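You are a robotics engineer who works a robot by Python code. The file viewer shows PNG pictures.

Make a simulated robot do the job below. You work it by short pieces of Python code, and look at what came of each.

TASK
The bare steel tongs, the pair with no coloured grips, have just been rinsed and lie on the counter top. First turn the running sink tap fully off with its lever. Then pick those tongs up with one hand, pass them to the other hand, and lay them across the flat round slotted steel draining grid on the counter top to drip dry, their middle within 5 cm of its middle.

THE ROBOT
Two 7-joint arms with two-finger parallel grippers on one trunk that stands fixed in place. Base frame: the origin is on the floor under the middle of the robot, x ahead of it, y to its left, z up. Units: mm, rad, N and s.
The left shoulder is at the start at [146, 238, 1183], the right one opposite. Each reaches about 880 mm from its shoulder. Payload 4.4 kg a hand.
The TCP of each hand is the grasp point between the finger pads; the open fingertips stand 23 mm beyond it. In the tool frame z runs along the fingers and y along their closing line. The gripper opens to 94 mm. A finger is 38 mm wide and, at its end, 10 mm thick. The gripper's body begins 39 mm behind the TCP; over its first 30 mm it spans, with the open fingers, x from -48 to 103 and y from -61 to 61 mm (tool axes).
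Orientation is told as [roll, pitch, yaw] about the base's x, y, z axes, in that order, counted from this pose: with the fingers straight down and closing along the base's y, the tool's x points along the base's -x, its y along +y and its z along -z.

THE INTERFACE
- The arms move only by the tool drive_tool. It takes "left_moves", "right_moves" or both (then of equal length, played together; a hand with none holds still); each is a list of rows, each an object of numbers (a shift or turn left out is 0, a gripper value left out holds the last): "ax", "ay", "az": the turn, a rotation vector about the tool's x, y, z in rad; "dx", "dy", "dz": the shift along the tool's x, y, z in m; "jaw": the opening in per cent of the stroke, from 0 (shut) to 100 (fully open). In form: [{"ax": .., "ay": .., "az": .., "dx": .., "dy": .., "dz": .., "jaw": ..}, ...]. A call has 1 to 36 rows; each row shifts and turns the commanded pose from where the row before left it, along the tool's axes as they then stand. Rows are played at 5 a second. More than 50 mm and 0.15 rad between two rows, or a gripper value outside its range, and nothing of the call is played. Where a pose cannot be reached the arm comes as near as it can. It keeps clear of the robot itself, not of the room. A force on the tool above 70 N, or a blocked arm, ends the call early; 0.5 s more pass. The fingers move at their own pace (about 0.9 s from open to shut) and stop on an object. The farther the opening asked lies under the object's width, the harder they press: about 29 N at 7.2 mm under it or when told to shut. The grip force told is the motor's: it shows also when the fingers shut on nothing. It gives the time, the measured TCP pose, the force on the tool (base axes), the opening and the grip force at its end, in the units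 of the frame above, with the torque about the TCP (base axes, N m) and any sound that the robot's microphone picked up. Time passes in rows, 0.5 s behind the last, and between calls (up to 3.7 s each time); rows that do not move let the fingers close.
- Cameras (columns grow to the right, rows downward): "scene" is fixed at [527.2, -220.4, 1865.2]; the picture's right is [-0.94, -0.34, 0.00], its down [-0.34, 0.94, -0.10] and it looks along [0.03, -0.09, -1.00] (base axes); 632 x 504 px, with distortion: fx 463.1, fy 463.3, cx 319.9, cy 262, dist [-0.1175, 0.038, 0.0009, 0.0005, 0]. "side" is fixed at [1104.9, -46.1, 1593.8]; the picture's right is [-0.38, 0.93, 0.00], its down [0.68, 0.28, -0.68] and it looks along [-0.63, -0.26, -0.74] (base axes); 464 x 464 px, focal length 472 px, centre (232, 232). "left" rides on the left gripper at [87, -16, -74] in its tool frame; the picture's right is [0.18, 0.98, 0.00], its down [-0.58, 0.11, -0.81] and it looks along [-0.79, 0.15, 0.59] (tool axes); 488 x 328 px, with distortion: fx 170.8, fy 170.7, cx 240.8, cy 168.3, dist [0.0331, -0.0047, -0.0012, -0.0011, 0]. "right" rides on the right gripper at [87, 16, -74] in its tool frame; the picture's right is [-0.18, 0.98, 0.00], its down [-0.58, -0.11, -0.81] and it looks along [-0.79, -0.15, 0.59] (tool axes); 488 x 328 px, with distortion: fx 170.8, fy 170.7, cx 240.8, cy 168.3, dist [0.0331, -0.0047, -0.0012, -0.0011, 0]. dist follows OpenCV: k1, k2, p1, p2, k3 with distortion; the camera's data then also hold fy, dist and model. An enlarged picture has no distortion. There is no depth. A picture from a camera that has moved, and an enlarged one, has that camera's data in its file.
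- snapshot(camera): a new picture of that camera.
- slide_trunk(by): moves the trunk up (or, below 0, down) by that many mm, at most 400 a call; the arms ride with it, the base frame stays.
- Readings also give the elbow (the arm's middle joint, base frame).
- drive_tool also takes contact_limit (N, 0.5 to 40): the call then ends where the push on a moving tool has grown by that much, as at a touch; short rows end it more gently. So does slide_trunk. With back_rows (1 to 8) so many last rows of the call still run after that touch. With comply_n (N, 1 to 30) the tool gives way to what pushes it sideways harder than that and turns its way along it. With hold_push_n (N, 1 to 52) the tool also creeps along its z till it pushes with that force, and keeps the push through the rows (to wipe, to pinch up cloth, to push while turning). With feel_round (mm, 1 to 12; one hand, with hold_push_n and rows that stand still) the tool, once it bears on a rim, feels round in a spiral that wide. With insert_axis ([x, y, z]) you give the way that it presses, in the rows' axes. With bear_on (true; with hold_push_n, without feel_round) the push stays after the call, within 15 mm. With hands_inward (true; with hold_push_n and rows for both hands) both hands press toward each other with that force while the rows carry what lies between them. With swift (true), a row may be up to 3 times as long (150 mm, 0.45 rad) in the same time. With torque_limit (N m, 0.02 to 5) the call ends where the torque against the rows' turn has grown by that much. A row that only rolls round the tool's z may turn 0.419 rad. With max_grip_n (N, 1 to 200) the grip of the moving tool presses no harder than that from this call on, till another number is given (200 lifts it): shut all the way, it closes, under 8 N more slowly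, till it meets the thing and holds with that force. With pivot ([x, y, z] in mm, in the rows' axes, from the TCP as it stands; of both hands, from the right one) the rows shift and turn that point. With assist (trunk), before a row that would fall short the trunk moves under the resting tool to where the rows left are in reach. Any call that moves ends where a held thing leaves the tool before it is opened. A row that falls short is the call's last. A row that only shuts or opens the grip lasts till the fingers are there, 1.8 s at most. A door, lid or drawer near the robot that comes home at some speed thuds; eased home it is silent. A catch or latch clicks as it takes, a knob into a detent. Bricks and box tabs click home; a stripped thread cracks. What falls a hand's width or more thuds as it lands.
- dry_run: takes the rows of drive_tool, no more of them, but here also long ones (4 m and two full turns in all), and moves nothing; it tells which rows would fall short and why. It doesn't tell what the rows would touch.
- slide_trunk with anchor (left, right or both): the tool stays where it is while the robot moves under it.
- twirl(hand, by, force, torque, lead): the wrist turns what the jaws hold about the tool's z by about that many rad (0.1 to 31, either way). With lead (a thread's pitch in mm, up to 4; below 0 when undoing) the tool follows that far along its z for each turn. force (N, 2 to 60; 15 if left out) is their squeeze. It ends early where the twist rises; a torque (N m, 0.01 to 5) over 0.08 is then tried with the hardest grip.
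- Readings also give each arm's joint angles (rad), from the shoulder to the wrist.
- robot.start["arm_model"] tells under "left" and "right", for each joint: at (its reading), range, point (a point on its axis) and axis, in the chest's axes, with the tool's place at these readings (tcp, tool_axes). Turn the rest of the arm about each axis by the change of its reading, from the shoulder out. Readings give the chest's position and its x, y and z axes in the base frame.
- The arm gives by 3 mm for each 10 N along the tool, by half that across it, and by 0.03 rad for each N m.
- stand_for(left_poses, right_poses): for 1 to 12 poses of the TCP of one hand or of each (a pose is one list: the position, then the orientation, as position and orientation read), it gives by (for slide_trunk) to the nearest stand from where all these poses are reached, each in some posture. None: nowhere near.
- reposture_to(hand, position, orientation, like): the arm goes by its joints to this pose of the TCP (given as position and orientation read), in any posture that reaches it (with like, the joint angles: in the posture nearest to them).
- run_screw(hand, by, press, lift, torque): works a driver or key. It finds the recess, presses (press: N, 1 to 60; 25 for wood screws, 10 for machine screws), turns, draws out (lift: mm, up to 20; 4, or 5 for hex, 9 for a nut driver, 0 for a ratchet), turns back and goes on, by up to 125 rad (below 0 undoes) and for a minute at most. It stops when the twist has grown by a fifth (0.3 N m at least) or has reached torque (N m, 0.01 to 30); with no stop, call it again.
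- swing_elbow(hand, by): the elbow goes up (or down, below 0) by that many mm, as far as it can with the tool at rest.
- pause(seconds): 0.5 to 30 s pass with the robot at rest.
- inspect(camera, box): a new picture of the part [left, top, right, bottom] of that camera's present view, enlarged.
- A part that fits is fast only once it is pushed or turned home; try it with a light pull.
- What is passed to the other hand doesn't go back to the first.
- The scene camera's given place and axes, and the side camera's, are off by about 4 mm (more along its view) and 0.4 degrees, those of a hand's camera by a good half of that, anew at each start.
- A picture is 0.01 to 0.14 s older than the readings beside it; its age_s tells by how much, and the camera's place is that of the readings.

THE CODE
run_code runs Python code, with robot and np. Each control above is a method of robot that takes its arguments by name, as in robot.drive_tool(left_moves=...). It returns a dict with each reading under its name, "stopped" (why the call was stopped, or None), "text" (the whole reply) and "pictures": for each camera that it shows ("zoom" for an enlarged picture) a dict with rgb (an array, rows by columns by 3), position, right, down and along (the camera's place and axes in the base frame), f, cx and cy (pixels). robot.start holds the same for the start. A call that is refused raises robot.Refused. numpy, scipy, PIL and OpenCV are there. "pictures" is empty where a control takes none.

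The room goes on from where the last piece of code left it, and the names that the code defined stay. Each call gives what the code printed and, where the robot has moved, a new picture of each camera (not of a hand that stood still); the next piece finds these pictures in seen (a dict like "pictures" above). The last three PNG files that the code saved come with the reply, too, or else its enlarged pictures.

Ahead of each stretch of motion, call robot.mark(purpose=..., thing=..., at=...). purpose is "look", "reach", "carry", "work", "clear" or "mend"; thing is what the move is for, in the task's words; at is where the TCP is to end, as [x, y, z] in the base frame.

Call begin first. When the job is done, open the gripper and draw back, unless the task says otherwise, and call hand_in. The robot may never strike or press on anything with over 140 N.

Request:
begin()

```text
The code runs in /workdir/runs/start0.
time_s: 0.0
left_position: [571.6, -62.8, 1097.5]
left_orientation: [0.0, 0.0, -0.001]
left_contact_force: [0.5, 0.8, 0.3]
left_ft_torque: [0.03, -0.01, -0.06]
left_width: 94.2
left_gripper_force: 0.0
left_joint angles: [1.599, 0.419, -0.82, 1.688, 1.395, -2.011, 1.494]
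left_elbow: [517.1, 248.8, 1114.5]
right_position: [344.9, -483.3, 1133.7]
right_orientation: [-0.002, 0.003, -0.001]
right_contact_force: [0.4, 0.4, 0.2]
right_ft_torque: [0.01, 0.0, 0.0]
right_width: 94.0
right_gripper_force: 0.2
right_joint angles: [-0.365, 1.381, 1.103, 2.29, 1.817, -2.002, 0.539]
right_elbow: [64.8, -615.4, 1147.0]
trunk travel left (down, up): [-181.0, 207.0]
chest position: [101.1, 0.2, 1172.6]
chest axes: [[0.963, 0.0002, -0.2696], [-0.0002, 1.0, 0.0], [0.2696, 0.0001, 0.963]]
at 0 s; pictures: scene, right, left, side
```

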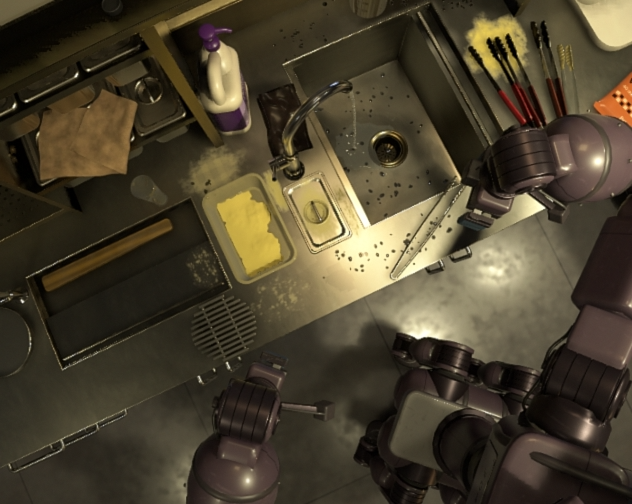

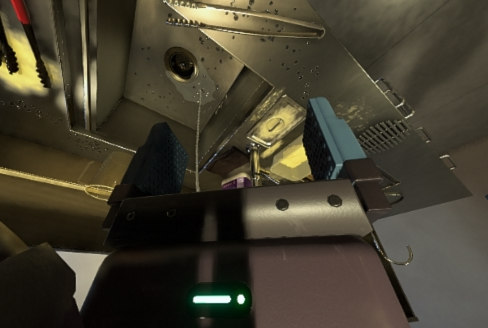

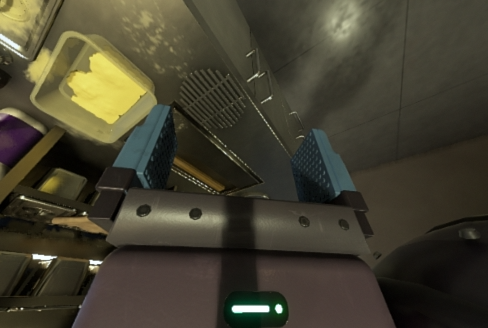

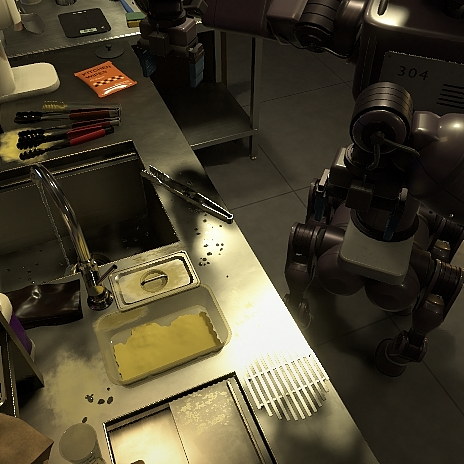

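```python
import numpy as np, json
from PIL import Image
S=robot.start
print({k:v for k,v in S.items() if k not in('pictures','text')})
for k,p in S['pictures'].items():
    print(k,{a:b for a,b in p.items() if a!='rgb'})
def zoom(cam,box,name):
    r=robot.inspect(camera=cam,box=box)
    p=r['pictures']['zoom']
    Image.fromarray(p['rgb']).save(name+'.png')
    print(name,p['rgb'].shape,{a:b for a,b in p.items() if a!='rgb'})
    return p
z1=zoom('scene',[250,70,380,200],'z1')
z2=zoom('side',[20,150,190,320],'z2')
z3=zoom('scene',[370,165,500,295],'z3')
```

```text
{'stopped': None, 'time_s': 0.0, 'left_position': [571.6, -62.8, 1097.5], 'left_orientation': [0.0, 0.0, -0.001], 'left_contact_force': [0.5, 0.8, 0.3], 'left_ft_torque': [0.03, -0.01, -0.06], 'left_width': 94.2, 'left_gripper_force': 0.0, 'left_joint angles': [1.599, 0.419, -0.82, 1.688, 1.395, -2.011, 1.494], 'left_elbow': [517.1, 248.8, 1114.5], 'right_position': [344.9, -483.3, 1133.7], 'right_orientation': [-0.002, 0.003, -0.001], 'right_contact_force': [0.4, 0.4, 0.2], 'right_ft_torque': [0.01, 0.0, 0.0], 'right_width': 94.0, 'right_gripper_force': 0.2, 'right_joint angles': [-0.365, 1.381, 1.103, 2.29, 1.817, -2.002, 0.539], 'right_elbow': [64.8, -615.4, 1147.0], 'trunk travel left (down, up)': [-181.0, 207.0], 'chest position': [101.1, 0.2, 1172.6], 'chest axes': [[0.963, 0.0002, -0.2696], [-0.0002, 1.0, 0.0], [0.2696, 0.0001, 0.963]], 'arm_model': {'left': {'at': [1.59942, 0.41958, -0.821, 1.68686, 1.39382, -2.0101, 1.49418], 'range': [[-1.15192, 2.96706], [-0.40143, 2.56563], [-2.56563, 2.56563], [0.03491, 2.51327], [-2.86234, 2.86234], [-2.00713, 2.00713], [-3.00197, 3.00197]], 'point': [[20.0, 170.8, 0.0], [41.8, 238.1, 21.5], [153.3, 250.0, 28.5], [415.6, 249.2, 58.7], [441.8, 149.5, 109.7], [430.6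, -62.6, 210.3], [445.4, -62.6, 157.3]], 'axis': [[0.0, -0.9553, -0.2955], [-0.0286, -0.2954, 0.9549], [-0.9925, -0.1055, -0.0624], [0.1022, -0.4309, -0.8966], [0.0477, 0.9024, -0.4283], [-0.9601, -0.0768, -0.2688], [-0.2696, 0.0, 0.963]], 'slides': [False, False, False, False, False, False, False], 'tcp': [474.2, -62.6, 54.3], 'tool_axes': [[-0.963, -0.0003, -0.2696], [-0.0003, 1.0, -0.0001], [0.2696, 0.0, -0.963]]}, 'right': {'at': [-0.36477, 1.38143, 1.10305, 2.29022, 1.81724, -2.00172, 0.54], 'range': [[-1.15192, 2.96706], [-0.40143, 2.56563], [-2.56563, 2.56563], [0.03491, 2.51327], [-2.86234, 2.86234], [-2.00713, 2.00713], [-3.00197, 3.00197]], 'point': [[20.0, -170.8, 0.0], [12.2, -244.4, 1.4], [-6.6, -353.6, -16.5], [-28.3, -616.0, -36.7], [53.0, -592.3, 41.1], [203.1, -482.4, 184.8], [217.8, -482.5, 131.8]], 'axis': [[0.0, -0.9553, 0.2955], [-0.9342, 0.1054, 0.3408], [-0.1677, -0.973, -0.1588], [-0.6919, 0.0015, 0.722], [0.6387, 0.4675, 0.6112], [0.4952, -0.8577, 0.1385], [0.2683, -0.0007, -0.9633]], 'slides': [False, False, False, False, False, False, False], 'tcp': [246.5, -482.5, 28.7], 'tool_axes': [[-0.9633, -0.0001, -0.2683], [0.0001, 1.0, -0.0006], [0.2683, -0.0007, -0.9633]]}}}
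scene {'position': array([ 527.2, -220.4, 1865.2]), 'right': array([-0.9415, -0.337 ,  0.    ]), 'down': array([-0.3355,  0.9372, -0.096 ]), 'along': array([ 0.0323, -0.0904, -0.9954]), 'f': 463.1, 'cx': 319.9, 'cy': 262.0, 'fy': 463.3, 'dist': array([-0.1175,  0.038 ,  0.0009,  0.0005,  0.    ]), 'model': 'radial', 'age_s': 0.037}
right {'position': array([ 259.2, -466.2, 1208.5]), 'right': array([1.850e-01, 9.828e-01, 6.000e-04]), 'down': array([ 0.5836, -0.1104,  0.8045]), 'along': array([ 0.7907, -0.1485, -0.5939]), 'f': 170.8, 'cx': 240.8, 'cy': 168.3, 'fy': 170.7, 'dist': array([ 0.0331, -0.0047, -0.0012, -0.0011,  0.    ]), 'model': 'radial', 'age_s': 0.019}
left {'position': array([ 484.5,  -79.1, 1171.9]), 'right': array([-0.1854,  0.9826,  0.    ]), 'down': array([0.5825, 0.1099, 0.8054]), 'along': array([ 0.7914,  0.1493, -0.5927]), 'f': 170.8, 'cx': 240.8, 'cy': 168.3, 'fy': 170.7, 'dist': array([ 0.0331, -0.0047, -0.0012, -0.0011,  0.    ]), 'model': 'radial', 'age_s': 0.022}
side {'position': array([1104.9,  -46.1, 1593.8]), 'right': array([-0.3786,  0.9255,  0.    ]), 'down': array([ 0.681 ,  0.2786, -0.6772]), 'along': array([-0.6268, -0.2564, -0.7358]), 'f': 472.5, 'cx': 232.0, 'cy': 232.0, 'age_s': 0.04}
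z1 (504, 632, 3) {'position': array([ 527.2, -220.4, 1865.2]), 'right': array([-0.9415, -0.337 ,  0.    ]), 'down': array([-0.3355,  0.9372, -0.096 ]), 'along': array([ 0.0323, -0.0904, -0.9954]), 'f': 1737.1, 'cx': 335.0, 'cy': 737.3, 'age_s': 0.037}
z2 (464, 464, 3) {'position': array([1104.9,  -46.1, 1593.8]), 'right': array([-0.3786,  0.9255,  0.    ]), 'down': array([ 0.681 ,  0.2786, -0.6772]), 'along': array([-0.6268, -0.2564, -0.7358]), 'f': 1289.6, 'cx': 578.6, 'cy': 223.8, 'age_s': 0.04}
z3 (504, 632, 3) {'position': array([ 527.2, -220.4, 1865.2]), 'right': array([-0.9415, -0.337 ,  0.    ]), 'down': array([-0.3355,  0.9372, -0.096 ]), 'along': array([ 0.0323, -0.0904, -0.9954]), 'f': 1759.7, 'cx': -129.5, 'cy': 377.0, 'age_s': 0.037}
at 0 s; pictures: z1.png, z2.png, z3.png
```

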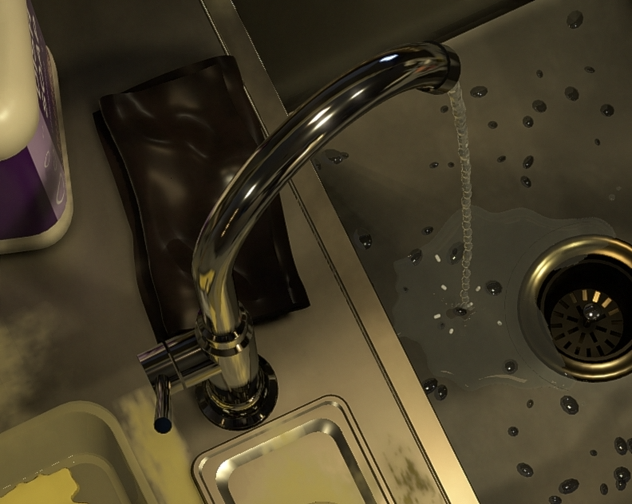

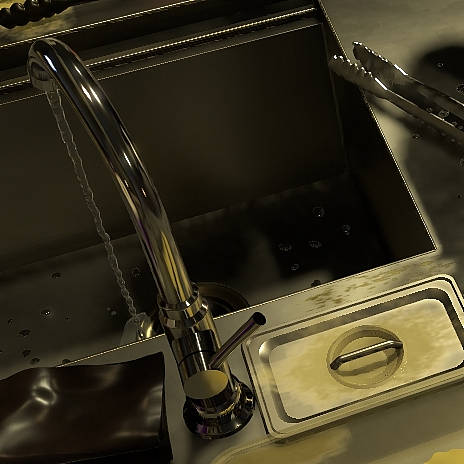

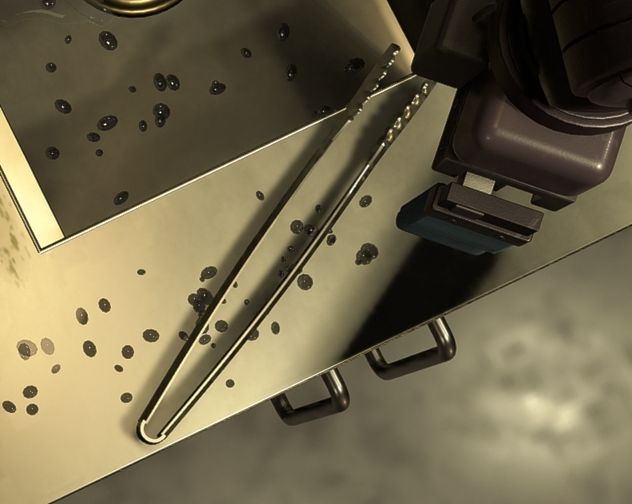

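```python
z4=zoom('scene',[255,140,315,200],'z4')
z5=zoom('side',[70,250,135,315],'z5')
z6=zoom('right',[225,130,295,195],'z6')
```

```text
z4 (504, 632, 3) {'position': array([ 527.2, -220.4, 1865.2]), 'right': array([-0.9415, -0.337 ,  0.    ]), 'down': array([-0.3355,  0.9372, -0.096 ]), 'along': array([ 0.0323, -0.0904, -0.9954]), 'f': 3814.9, 'cx': 606.7, 'cy': 1016.0, 'age_s': 0.037}
z5 (464, 464, 3) {'position': array([1104.9,  -46.1, 1593.8]), 'right': array([-0.3786,  0.9255,  0.    ]), 'down': array([ 0.681 ,  0.2786, -0.6772]), 'along': array([-0.6268, -0.2564, -0.7358]), 'f': 3372.7, 'cx': 1156.4, 'cy': -128.5, 'age_s': 0.04}
z6 (327, 488, 3) {'position': array([ 259.2, -466.2, 1208.5]), 'right': array([1.850e-01, 9.828e-01, 6.000e-04]), 'down': array([ 0.5836, -0.1104,  0.8045]), 'along': array([ 0.7907, -0.1485, -0.5939]), 'f': 861.3, 'cx': 147.3, 'cy': 192.9, 'age_s': 0.019}
at 0 s; pictures: z4.png, z5.png, z6.png
```

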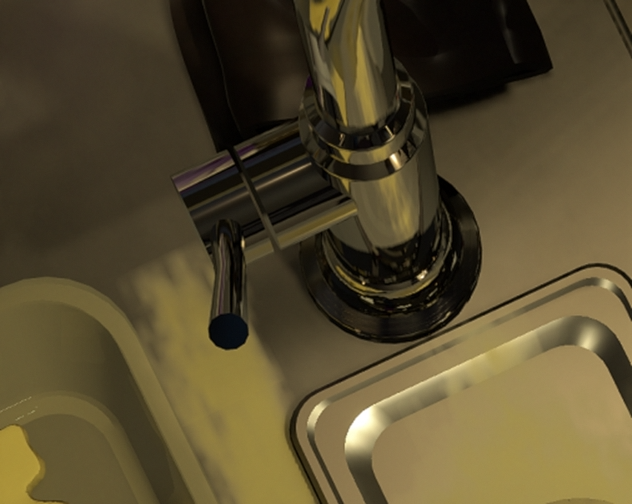

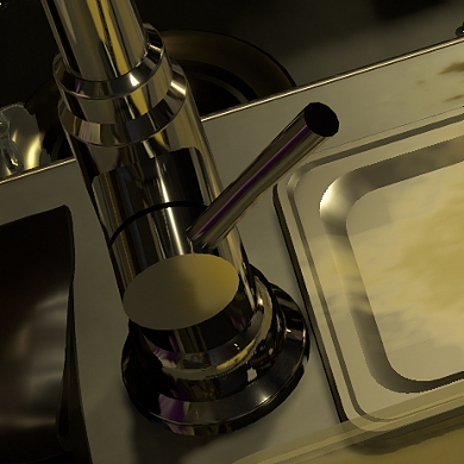

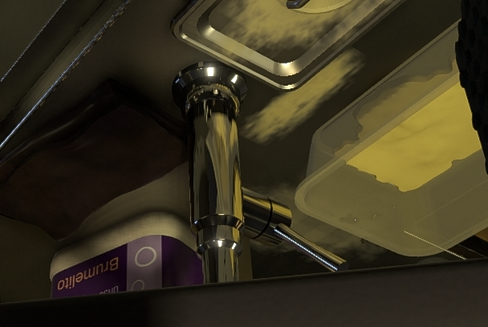

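```python
z7=zoom('side',[130,140,250,260],'z7')
z8=zoom('right',[150,0,340,100],'z8')
z9=zoom('left',[0,0,130,130],'z9')
```

```text
z7 (464, 464, 3) {'position': array([1104.9,  -46.1, 1593.8]), 'right': array([-0.3786,  0.9255,  0.    ]), 'down': array([ 0.681 ,  0.2786, -0.6772]), 'along': array([-0.6268, -0.2564, -0.7358]), 'f': 1826.9, 'cx': 394.4, 'cy': 355.7, 'age_s': 0.04}
z8 (327, 488, 3) {'position': array([ 259.2, -466.2, 1208.5]), 'right': array([1.850e-01, 9.828e-01, 6.000e-04]), 'down': array([ 0.5836, -0.1104,  0.8045]), 'along': array([ 0.7907, -0.1485, -0.5939]), 'f': 445.1, 'cx': 232.8, 'cy': 427.1, 'age_s': 0.019}
z9 (327, 488, 3) {'position': array([ 484.5,  -79.1, 1171.9]), 'right': array([-0.1854,  0.9826,  0.    ]), 'down': array([0.5825, 0.1099, 0.8054]), 'along': array([ 0.7914,  0.1493, -0.5927]), 'f': 445.0, 'cx': 636.4, 'cy': 421.6, 'age_s': 0.022}
at 0 s; pictures: z7.png, z8.png, z9.png
```

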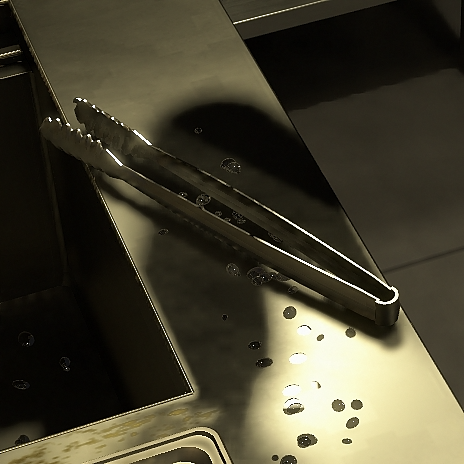

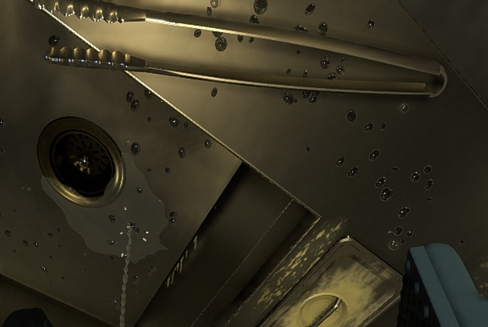

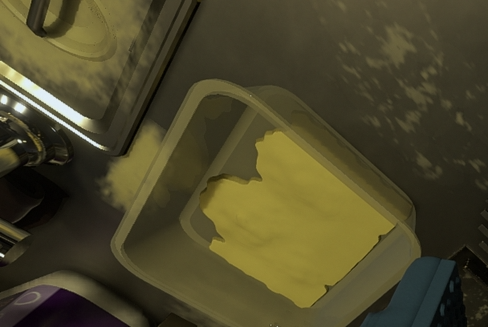

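```python
z10=zoom('side',[230,335,340,445],'z10')
z11=zoom('scene',[175,280,275,380],'z11')
z12=zoom('left',[160,50,270,150],'z12')
```

```text
z10 (464, 464, 3) {'position': array([1104.9,  -46.1, 1593.8]), 'right': array([-0.3786,  0.9255,  0.    ]), 'down': array([ 0.681 ,  0.2786, -0.6772]), 'along': array([-0.6268, -0.2564, -0.7358]), 'f': 1993.0, 'cx': 8.4, 'cy': -434.5, 'age_s': 0.04}
z11 (504, 632, 3) {'position': array([ 527.2, -220.4, 1865.2]), 'right': array([-0.9415, -0.337 ,  0.    ]), 'down': array([-0.3355,  0.9372, -0.096 ]), 'along': array([ 0.0323, -0.0904, -0.9954]), 'f': 2288.3, 'cx': 791.9, 'cy': -89.1, 'age_s': 0.037}
z12 (327, 488, 3) {'position': array([ 484.5,  -79.1, 1171.9]), 'right': array([-0.1854,  0.9826,  0.    ]), 'down': array([0.5825, 0.1099, 0.8054]), 'along': array([ 0.7914,  0.1493, -0.5927]), 'f': 569.1, 'cx': 328.7, 'cy': 387.7, 'age_s': 0.022}
at 0 s; pictures: z10.png, z11.png, z12.png
```

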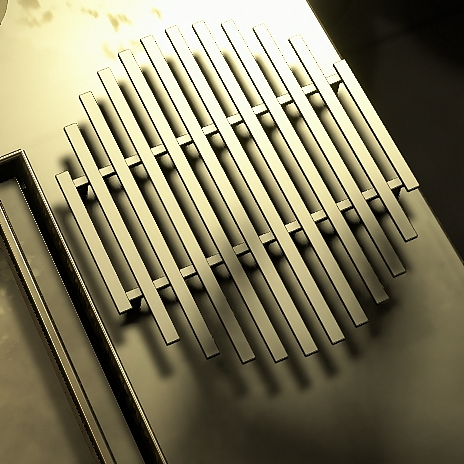

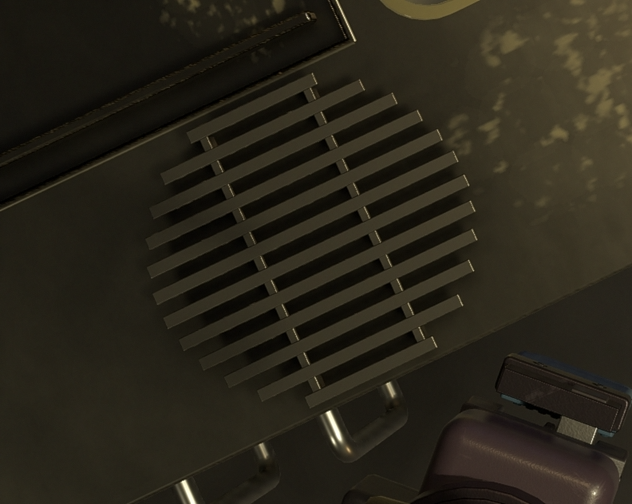

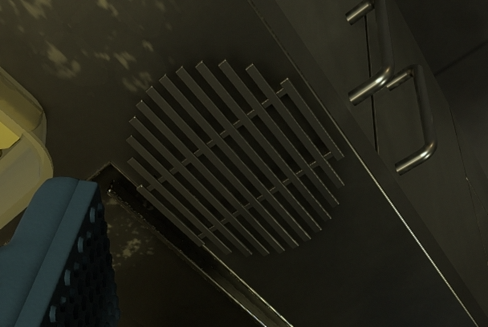

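```python
import cv2
np.set_printoptions(precision=3,suppress=True)
def ray(p,uv):
    u,v=uv
    if p.get('dist') is not None:
        K=np.array([[p['f'],0,p['cx']],[0,p.get('fy',p['f']),p['cy']],[0,0,1.]])
        xy=cv2.undistortPointsIter(np.array([[[u,v]]],float),K,np.array(p['dist'],float),None,None,(3,100,1e-9))[0,0]
    else: xy=((u-p['cx'])/p['f'],(v-p['cy'])/p['f'])
    d=np.array(p['right'])*xy[0]+np.array(p['down'])*xy[1]+np.array(p['along'])
    return np.array(p['position'],float),d/np.linalg.norm(d)
def tri(*obs):
    A=np.zeros((3,3));b=np.zeros(3);R=[]
    for p,uv in obs:
        o,d=ray(p,uv);M=np.eye(3)-np.outer(d,d);A+=M;b+=M@o;R.append((o,M))
    x=np.linalg.solve(A,b)
    return x,[round(float(np.linalg.norm(M@(x-o))),1) for o,M in R]
def onz(p,uv,z):
    o,d=ray(p,uv);return o+d*(z-o[2])/d[2]
def proj(p,X):
    v=np.array(X,float)-p['position'];x=v@p['right']/(v@p['along']);y=v@p['down']/(v@p['along'])
    if p.get('dist') is not None:
        k1,k2,p1,p2,k3=p['dist'];r2=x*x+y*y;s=1+k1*r2+k2*r2*r2+k3*r2**3
        x,y=x*s+2*p1*x*y+p2*(r2+2*x*x),y*s+p1*(r2+2*y*y)+2*p2*x*y
    return np.array([p['cx']+p['f']*x,p['cy']+p.get('fy',p['f'])*y])
print('lever tip',tri((z4,(229,331)),(z5,(321,119))))
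print('lever root',tri((z4,(227,232)),(z5,(198,238))), tri((z4,(227,232)),(z5,(198,238)),(z6,(277,229))))
print('hub end centre',tri((z4,(195,222)),(z5,(180,292))))
print('base centre',tri((z4,(390,254)),(z5,(215,350))))
print('collar top centre',tri((z4,(360,105)),(z5,(110,58))))
print('spout tip',tri((z1,(449,72)),(z2,(45,82))))
print('sink corner',tri((z3,(42,251)),(z7,(192,394))),tri((z3,(42,251)),(z7,(192,394)),(z8,(320,217))))
print('tong hinge top',tri((z3,(145,441)),(z7,(398,298))),tri((z3,(145,441)),(z7,(398,298)),(z8,(446,82))))
print('tip A',tri((z3,(396,45)),(z7,(42,124))),tri((z3,(396,45)),(z7,(42,124)),(z8,(45,57))))
print('grid c1',tri((z10,(343,60)),(z11,(437,345))), tri((z10,(343,60)),(z11,(437,345)),(z12,(288,79))))
print('grid c2',tri((z10,(420,187)),(z11,(309,407))),tri((z10,(420,187)),(z11,(309,407)),(z12,(344,156))))
print('grid c3',tri((z10,(56,174)),(z11,(313,73))))
print('grid c4',tri((z10,(119,313)),(z11,(187,133))))
print('tray corner',tri((z10,(23,150)),(z11,(355,41))))
```

```text
lever tip (array([ 702.854, -433.421,  939.986]), [0.1, 0.1])
lever root (array([ 720.879, -468.177,  895.597]), [0.1, 0.1]) (array([ 721.733, -467.644,  899.241]), [1.5, 1.7, 2.1])
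hub end centre (array([ 731.558, -469.964,  885.06 ]), [0.8, 0.8])
base centre (array([ 695.288, -504.713,  791.08 ]), [0.1, 0.1])
collar top centre (array([ 695.358, -504.187,  922.544]), [0.4, 0.4])
spout tip (array([ 616.639, -645.686, 1001.39 ]), [0.5, 0.5])
sink corner (array([ 488.233, -428.292,  783.07 ]), [0.5, 0.5]) (array([ 492.287, -425.493,  792.065]), [3.9, 2.5, 2.5])
tong hinge top (array([ 393.264, -335.137,  810.435]), [0.2, 0.2]) (array([ 395.798, -334.299,  814.635]), [2.0, 1.1, 1.4])
tip A (array([ 325.061, -619.87 ,  801.954]), [0.8, 0.8]) (array([ 329.26 , -616.331,  808.066]), [3.2, 1.6, 2.1])
grid c1 (array([647.611, -73.935, 801.172]), [0.1, 0.1]) (array([651.46 , -73.723, 811.343]), [1.8, 5.2, 4.0])
grid c2 (array([692.823, -27.98 , 801.684]), [0.0, 0.0]) (array([695.813, -28.612, 811.445]), [1.9, 4.6, 3.3])
grid c3 (array([ 745.354, -171.258,  801.982]), [0.2, 0.2])
grid c4 (array([ 790.597, -126.039,  801.41 ]), [0.6, 0.6])
tray corner (array([ 734.673, -190.933,  788.883]), [0.2, 0.2])
at 0 s; pictures: none, as the robot has not moved
```

```python
drops=[(260,195),(141,272),(104,305),(82,316),(89,348),(128,351),(151,335),(126,398),(230,383),(366,201),(305,282),(30,392),(32,409),(10,407),(56,369)]
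for d in drops:
    X=onz(z3,d,785); print(d,X,proj(z7,X),proj(z8,X))
def big(p,name,s=2,pts=(),gamma=0.7):
    im=(255*(p['rgb']/255.)**gamma).astype(np.uint8)
    im=cv2.resize(im,None,fx=s,fy=s,interpolation=cv2.INTER_CUBIC)
    for X in pts:
        u=(proj(p,X)+0.5)*s-0.5
        if np.all(np.abs(u)<1e4): cv2.circle(im,(int(round(u[0])),int(round(u[1]))),2,(255,0,0),-1)
    Image.fromarray(im).save(name+'.png')
big(z3,'a');big(z7,'b');big(z8,'c')
```

```text
(260, 195) [ 372.212 -507.502  785.   ] [161.288 231.398] [207.225  80.531]
(141, 272) [ 426.339 -436.649  785.   ] [223.95  317.897] [302.871 137.914]
(104, 305) [ 441.236 -409.388  785.   ] [253.841 346.687] [335.454 150.227]
(82, 316) [ 451.821 -398.307  785.   ] [263.05  363.789] [348.225 160.555]
(89, 348) [ 441.251 -380.927  785.   ] [296.763 359.849] [369.11  143.536]
(128, 351) [ 417.967 -387.281  785.   ] [303.002 330.861] [362.771 114.278]
(151, 335) [ 407.804 -401.488  785.   ] [288.689 313.387] [345.295 103.717]
(126, 398) [ 409.695 -359.304  785.   ] [350.559 334.37 ] [399.28   94.908]
(230, 383) [ 352.337 -389.691  785.   ] [342.084 259.997] [363.535   8.951]
(366, 201) [ 308.865 -526.149  785.   ] [179.902 163.394] [158.563 -26.04 ]
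(305, 282) [ 328.596 -464.981  785.   ] [250.341 205.683] [252.833  -9.473]
(30, 392) [ 466.59  -342.879  785.   ] [338.116 407.452] [411.331 165.671]
(32, 409) [ 461.976 -333.372  785.   ] [356.116 406.589] [423.272 158.049]
(10, 407) [ 475.135 -329.974  785.   ] [352.63  424.059] [424.974 172.761]
(56, 369) [ 456.172 -361.739  785.   ] [315.91  386.071] [390.56 157.5 ]
at 0 s; pictures: a.png, b.png, c.png
```

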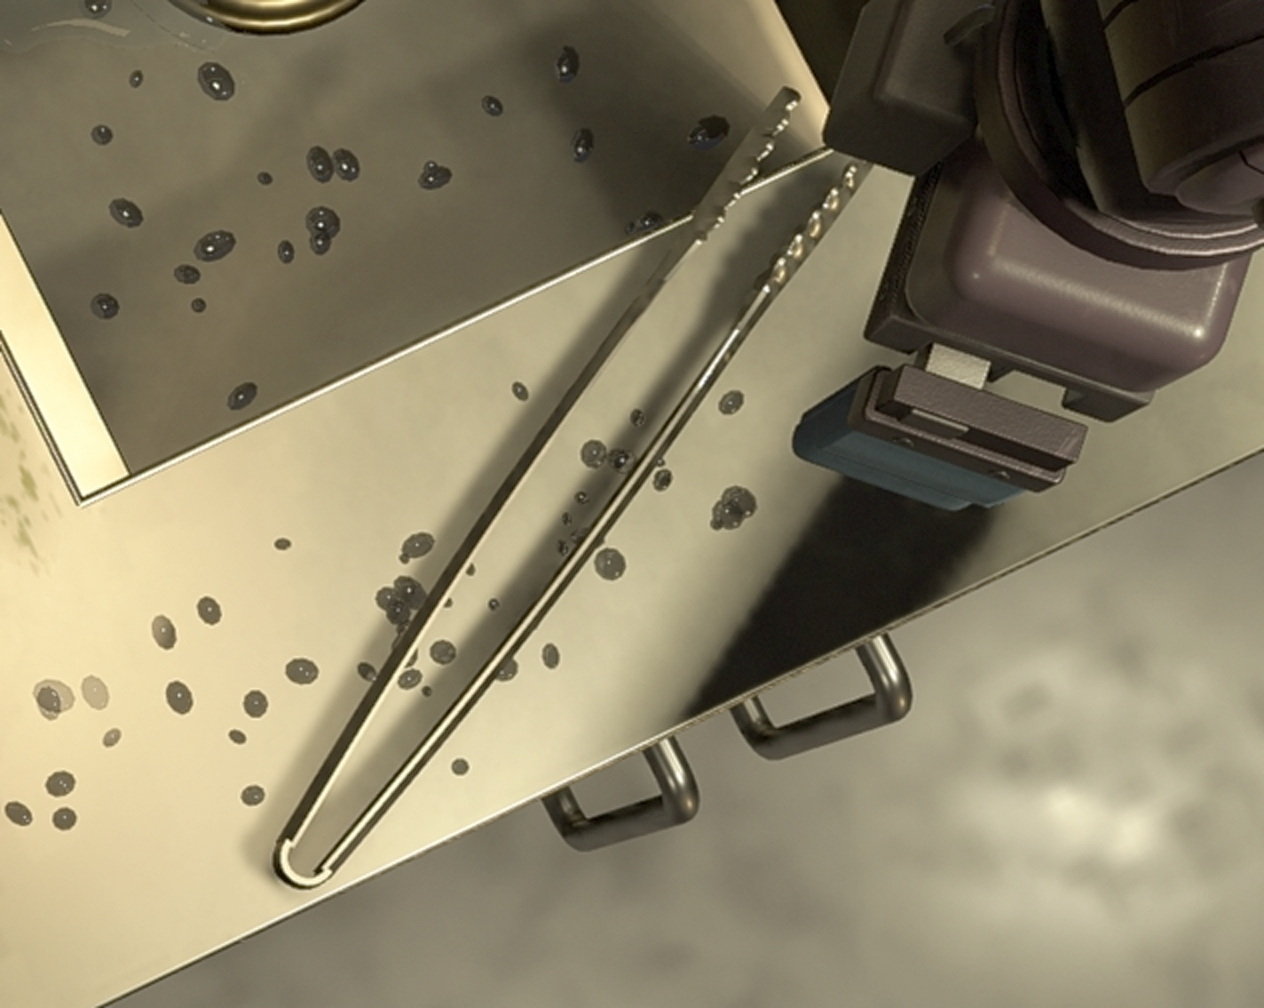

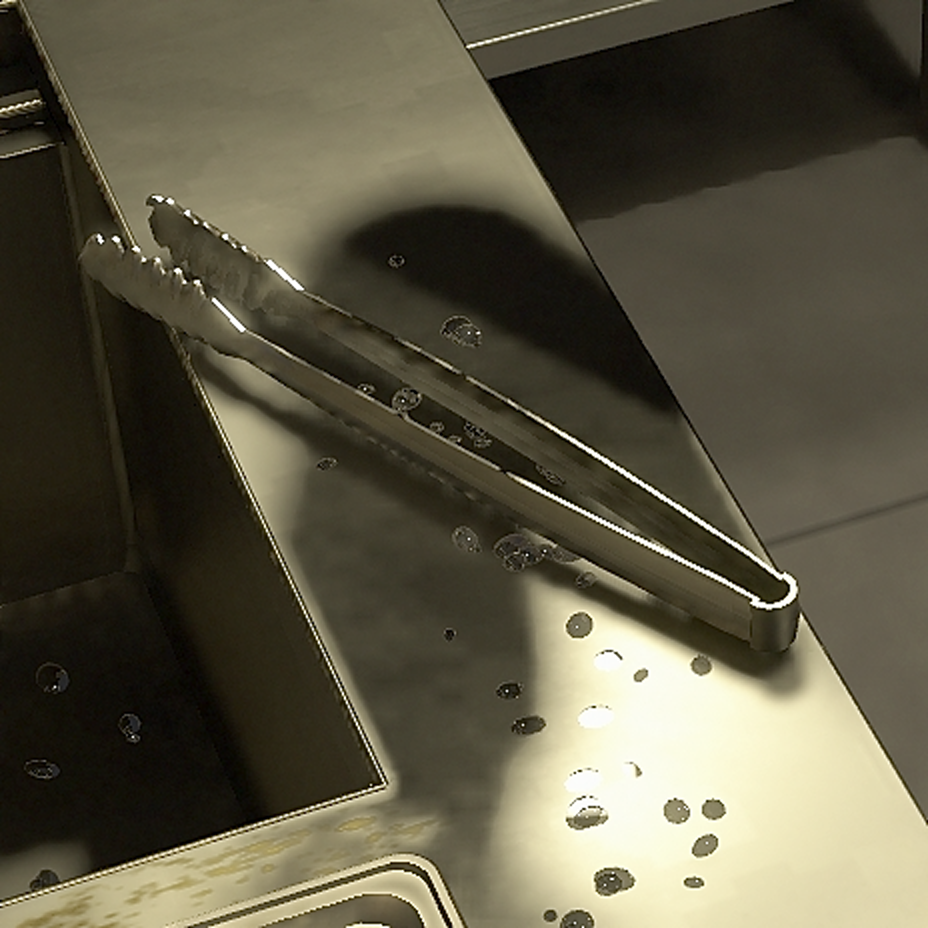

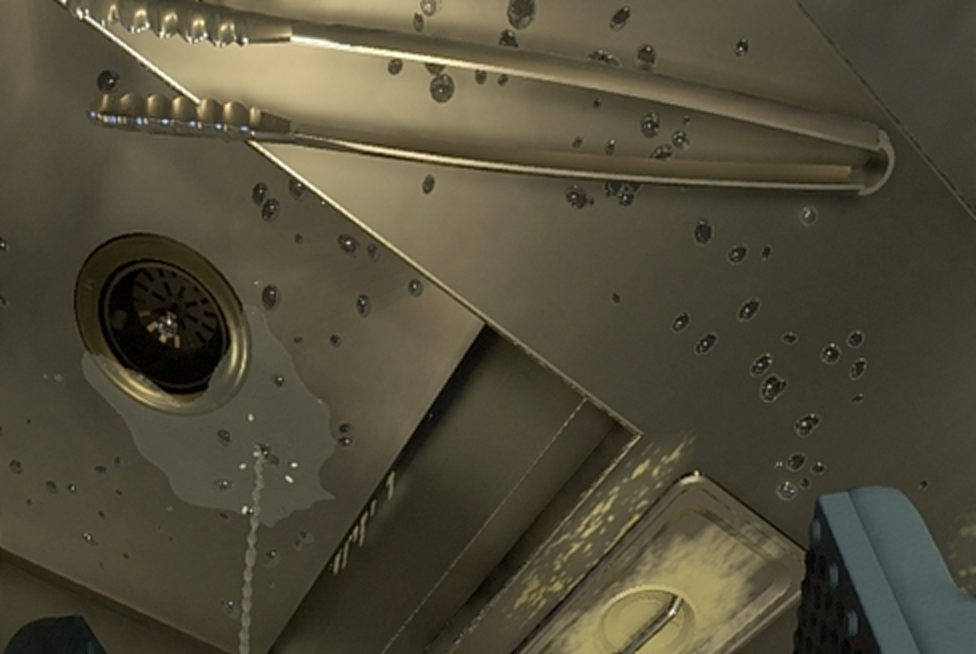

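```python
from scipy.spatial.transform import Rotation as Rot
from scipy.optimize import least_squares
for p in (z1,z3,z4,z11): p['cam']='scene'
for p in (z2,z5,z7,z10): p['cam']='side'
for p in (z6,z8): p['cam']='right'
for p in (z9,z12): p['cam']='left'
for k,p in S['pictures'].items(): p['cam']=k
h=lambda u,v:((u+.5)/2-.5,(v+.5)/2-.5)
OBS={
'd1':[(z3,h(519,391)),(z7,h(326,464)),(z8,h(428,184))],
'd2':[(z3,h(282,544)),(z7,h(449,634)),(z8,h(616,298))],
'd3':[(z3,h(209,610)),(z7,h(509,691)),(z8,h(681,322))],
'd4':[(z3,h(164,632)),(z7,h(528,725)),(z8,h(706,343))],
'd5':[(z3,h(301,671)),(z7,h(579,625)),(z8,h(703,232))],
'd6':[(z3,h(253,795)),(z7,h(701,665)),(z8,h(808,215))],
'd7':[(z3,h(61,783)),(z7,h(677,811)),(z8,h(830,353))],
'd8':[(z3,h(64,818)),(z7,h(713,809)),(z8,h(855,339))],
'd9':[(z3,h(19,813)),(z7,h(705,845)),(z8,h(858,368))],
'd10':[(z3,h(460,767)),(z8,h(742,47))],
'sinkc':[(z3,h(82,503)),(z7,h(385,785)),(z8,h(641,434))],
'g1':[(z10,(343,60)),(z11,(437,345)),(z12,(288,79))],
'g2':[(z10,(420,187)),(z11,(309,407)),(z12,(344,156))],
'g3':[(z10,(56,174)),(z11,(313,73)),(z12,(137,190))],
'g4':[(z10,(119,313)),(z11,(187,133))],
'trayc':[(z10,(23,150)),(z11,(355,41)),(z12,(109,163))],
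'levtip':[(z4,(229,331)),(z5,(321,119))],
'levroot':[(z4,(227,232)),(z5,(198,238)),(z6,(277,229))],
'hinge':[(z3,h(293,882)),(z7,h(795,592)),(z8,h(893,165))],
}
cams=['scene','side','right','left']
CORR={c:np.zeros(6) for c in cams}
def fix(p,corr=None):
    c=(corr or CORR)[p['cam']]
    A=np.array([p['right'],p['down'],p['along']]).T
    U,_,Vt=np.linalg.svd(A);A=U@Vt
    B=A@Rot.from_rotvec(c[3:]).as_matrix()
    q=dict(p);q['position']=p['position']+A@c[:3];q['right'],q['down'],q['along']=B.T
    return q
SIG={'scene':[2.3,2.3,4,.004,.004,.004],'side':[2.3,2.3,4,.004,.004,.004],'right':[1.3,1.3,2,.0023,.0023,.0023],'left':[1.3,1.3,2,.0023,.0023,.0023]}
def BA():
    global CORR
    names=list(OBS)
    x0=np.concatenate([np.zeros(24)]+[tri(*OBS[n])[0] for n in names])
    def res(x):
        corr={c:x[6*i:6*i+6]*SIG[c] for i,c in enumerate(cams)}
        r=list(x[:24]);cache={}
        for j,n in enumerate(names):
            X=x[24+3*j:27+3*j]
            for p,uv in OBS[n]:
                if id(p) not in cache: cache[id(p)]=fix(p,corr)
                q=cache[id(p)]
                dist=(X-q['position'])@q['along']
                r+=list((proj(q,X)-uv)/q['f']*dist/0.7)
        return np.array(r)
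    s=least_squares(res,x0,loss='soft_l1',f_scale=3)
    CORR={c:s.x[6*i:6*i+6]*SIG[c] for i,c in enumerate(cams)}
    print('cam sigmas',s.x[:24].reshape(4,6)); print('rms',np.sqrt(np.mean(s.fun[24:]**2)),np.abs(s.fun[24:]).max())
    return {n:s.x[24+3*j:27+3*j] for j,n in enumerate(names)}
P=BA()
for n in P: print(n,P[n])
def T(*obs): return tri(*[(fix(p),uv) for p,uv in obs])
print('hub end centre',T((z4,(195,222)),(z5,(180,292))))
print('base centre',T((z4,(390,254)),(z5,(215,350))))
print('collar top centre',T((z4,(360,105)),(z5,(110,58))))
print('spout tip',T((z1,(449,72)),(z2,(45,82))))
print('tipA',T((z3,h(795,92)),(z7,h(86,243)),(z8,h(88,115))))
print('neckA',T((z3,h(668,275)),(z7,h(245,332)),(z8,h(292,137))))
print('neckB',T((z3,h(738,328)),(z7,h(303,290)),(z8,h(292,38))))
```

```text
cam sigmas [[-0.167 -0.181 -0.254  0.049 -1.17   0.851]
 [-0.255 -0.207 -0.924  0.229  0.098  0.459]
 [ 0.623  0.683  0.194 -0.521  0.775 -0.263]
 [-0.191 -1.347 -0.383  0.98  -0.059  0.335]]
rms 0.3628327290077634 1.4430323000561645
d1 [ 378.987 -502.363  795.444]
d2 [ 432.638 -432.842  796.207]
d3 [ 447.235 -405.864  796.297]
d4 [ 457.93  -394.839  796.468]
d5 [ 414.596 -397.499  796.613]
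d6 [ 416.215 -356.626  796.684]
d7 [ 472.423 -340.52   796.315]
d8 [ 468.112 -330.774  796.791]
d9 [ 481.424 -327.538  796.549]
d10 [ 359.577 -385.583  797.656]
sinkc [ 494.613 -424.105  795.695]
g1 [652.878 -73.507 810.55 ]
g2 [697.525 -28.235 809.939]
g3 [ 749.759 -170.448  811.49 ]
g4 [ 794.693 -125.811  810.617]
trayc [ 739.234 -190.381  799.504]
levtip [ 706.084 -431.47   946.858]
levroot [ 723.871 -466.759  901.845]
hinge [ 397.967 -333.637  818.727]
hub end centre (array([ 734.731, -467.759,  892.536]), [0.8, 0.8])
base centre (array([ 698.908, -501.882,  799.845]), [0.0, 0.0])
collar top centre (array([ 698.503, -501.795,  929.614]), [0.4, 0.4])
spout tip (array([ 619.576, -642.453, 1007.825]), [0.8, 0.8])
tipA (array([ 331.634, -613.317,  814.792]), [0.3, 0.2, 0.2])
neckA (array([ 350.516, -545.328,  814.28 ]), [1.3, 1.2, 0.5])
neckB (array([ 325.403, -536.766,  814.563]), [1.2, 0.7, 0.6])
at 0 s; pictures: none, as the robot has not moved
```

```python
def zoom(cam,box,name=None,s=2,gamma=0.7,pts=()):
    r=robot.inspect(camera=cam,box=box)
    p=r['pictures']['zoom'];p['cam']=cam
    if name: big(fix(p),name,s,pts,gamma)
    return p
z13=zoom('scene',[150,10,400,300],'a')
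z14=zoom('side',[0,150,270,420],'b')
z15=zoom('side',[110,0,230,120],'c',gamma=0.5)
```

```text
at 0 s; pictures: a.png, b.png, c.png
```

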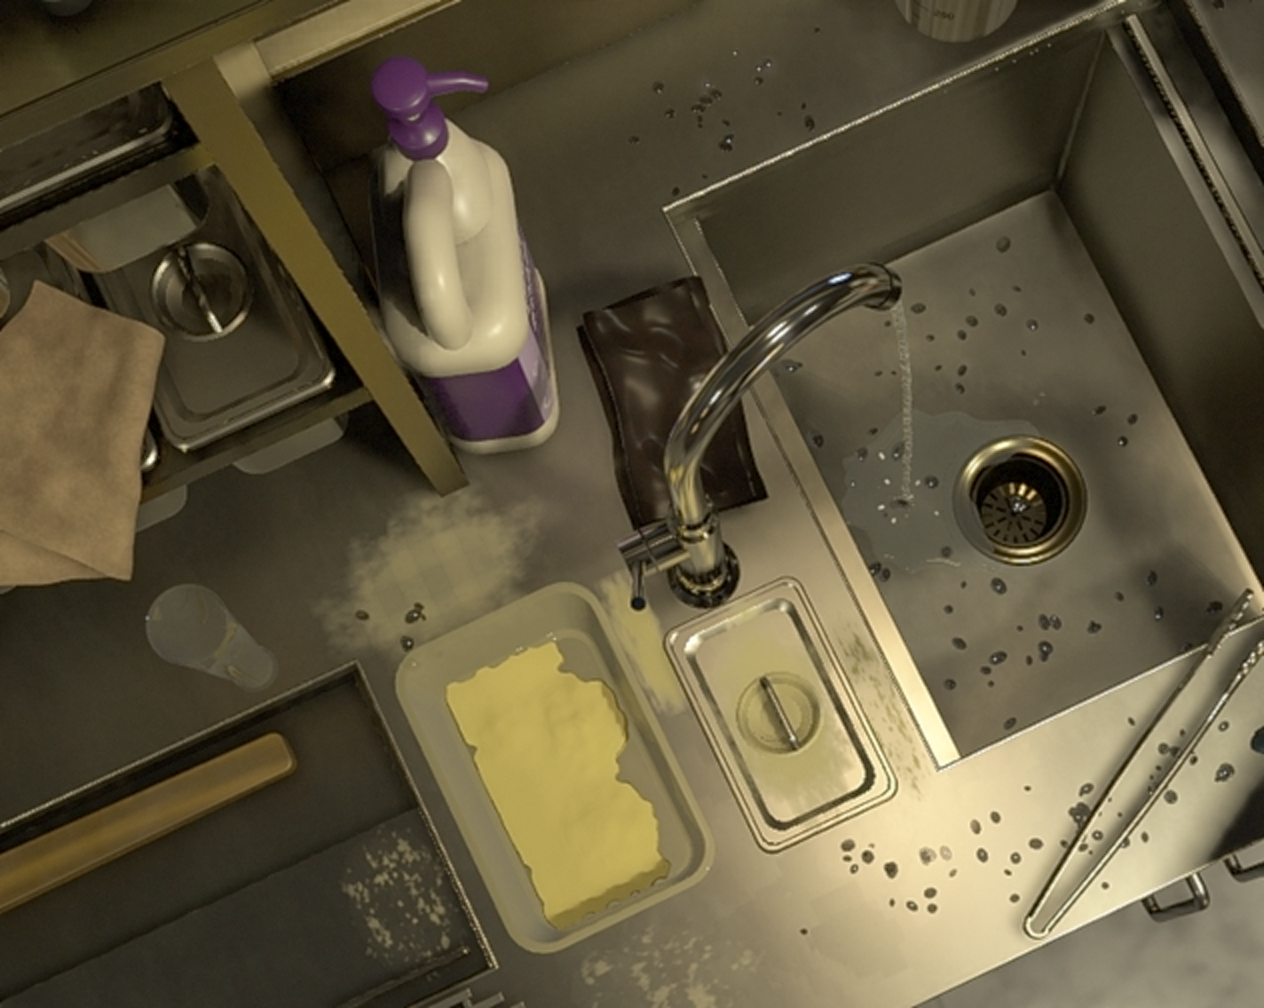

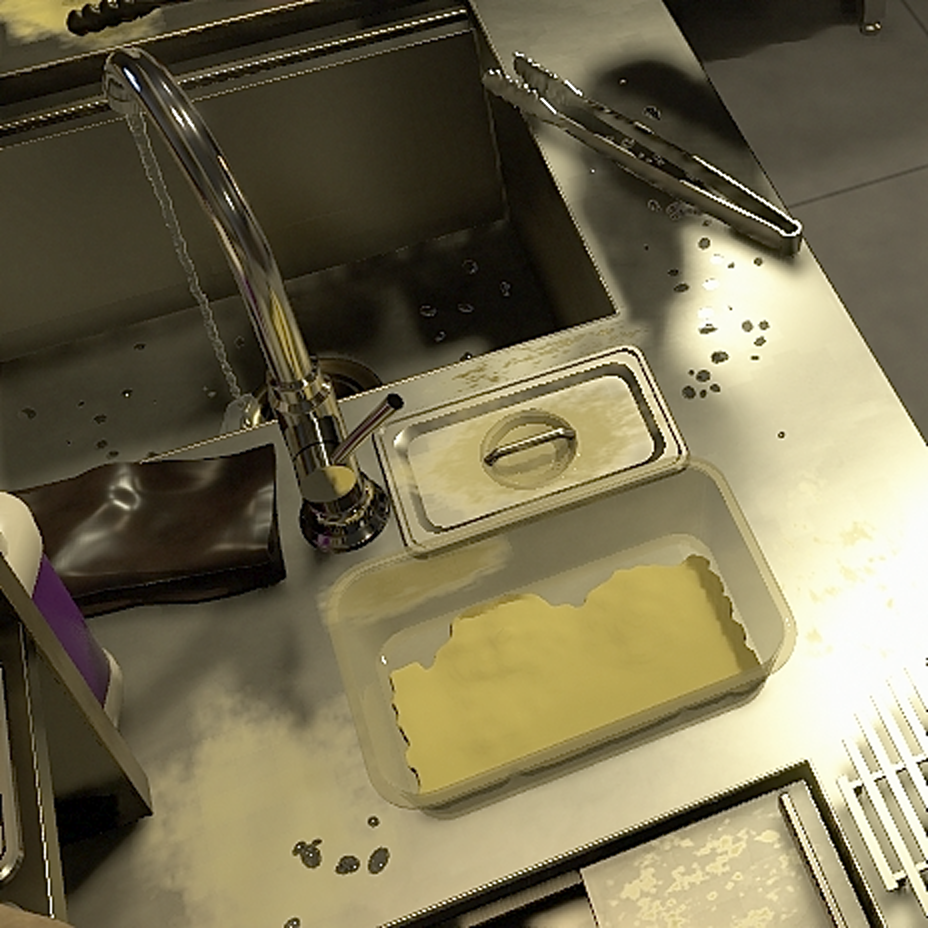

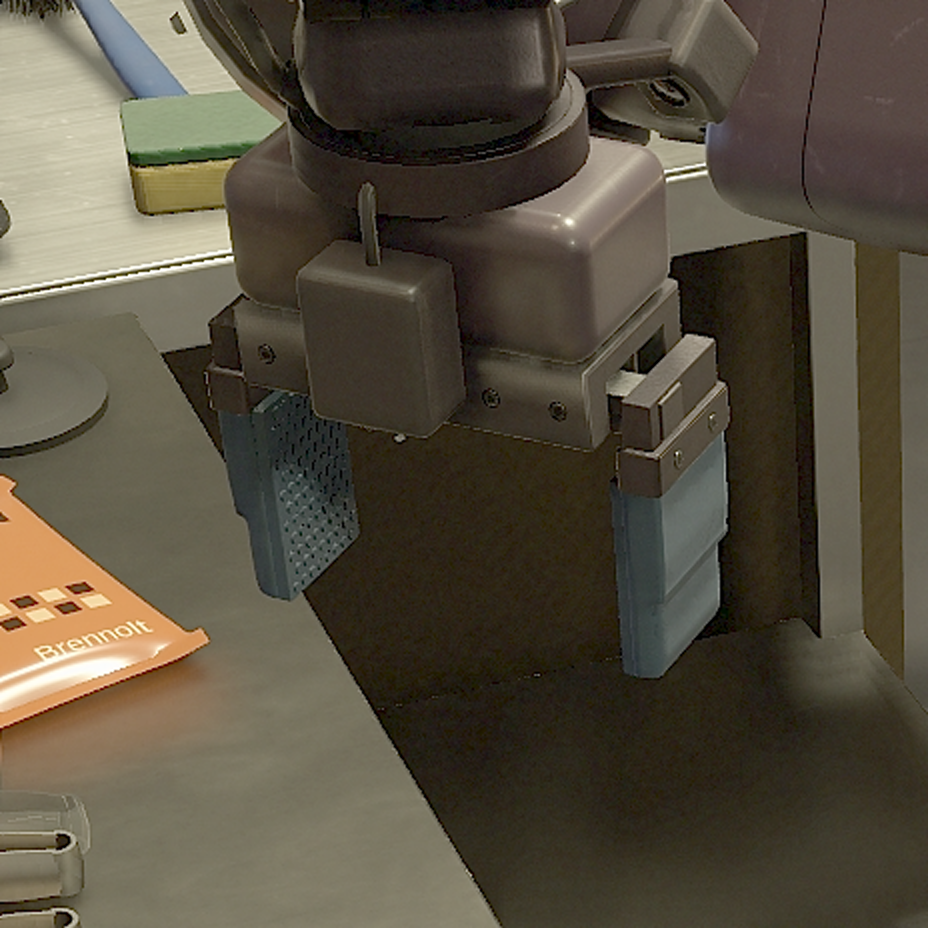

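```python
z16=zoom('scene',[455,10,595,140],'a')
z17=zoom('side',[0,70,135,190],'b',gamma=0.6)
A=np.array([np.cos(np.radians(45.1)),np.sin(np.radians(45.1)),0]);N=np.array([A[1],-A[0],0]);Z=np.array([0,0,1.])
COL=np.array([698.7,-501.8,0])
def an(X): return np.array([(X-COL)@A,(X-COL)@N,X[2]])
for nm,a,b in [('tub1',(583,588),(335,578)),('tub2',(709,868),(712,465)),('tub3',(530,948),(788,652)),('tub4',(400,665),(390,798)),('lid1',(795,579),(378,425)),('lid2',(768,850),(686,462)),('lidh',(778,710),(530,438)),('shelf foot',(468,484),(150,778))]:
    X,e=T((z13,h(*a)),(z14,h(*b)));print(nm,X,e,an(X))
print('lever',an(P['levtip']),an(P['levroot']),an(np.array([734.7,-467.8,892.5])),'spout',an(np.array([619.6,-642.5,1007.8])))
G=np.mean([P['g%d'%i] for i in (1,2,3,4)],0);print(G,an(G))
```

```text
tub1 [ 763.969 -451.888  853.582] [0.8, 0.8] [ 81.426  11.001 853.582]
tub2 [ 618.921 -299.681  850.193] [1.6, 1.6] [  86.855 -199.181  850.193]
tub3 [ 712.945 -212.115  851.399] [0.5, 0.5] [ 215.25  -194.39   851.399]
tub4 [ 860.279 -359.659  855.119] [0.8, 0.8] [214.738  14.119 855.119]
lid1 [ 636.074 -518.838  800.694] [0.5, 0.5] [-56.274 -32.334 800.694]
lid2 [ 589.449 -330.738  799.815] [0.1, 0.1] [  44.053 -198.135  799.815]
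lidh [ 614.935 -423.753  808.956] [1.2, 1.2] [  -3.844 -114.425  808.956]
shelf foot [ 879.524 -506.156  798.882] [1.5, 1.5] [124.553 131.16  798.882]
lever [ 55.029 -44.414 946.858] [ 42.588  -6.905 901.845] [ 49.495   1.501 892.5  ] spout [-155.498   43.286 1007.8  ]
[723.714 -99.5   810.649] [ 302.622 -266.254  810.649]
at 0 s; pictures: a.png, b.png
```

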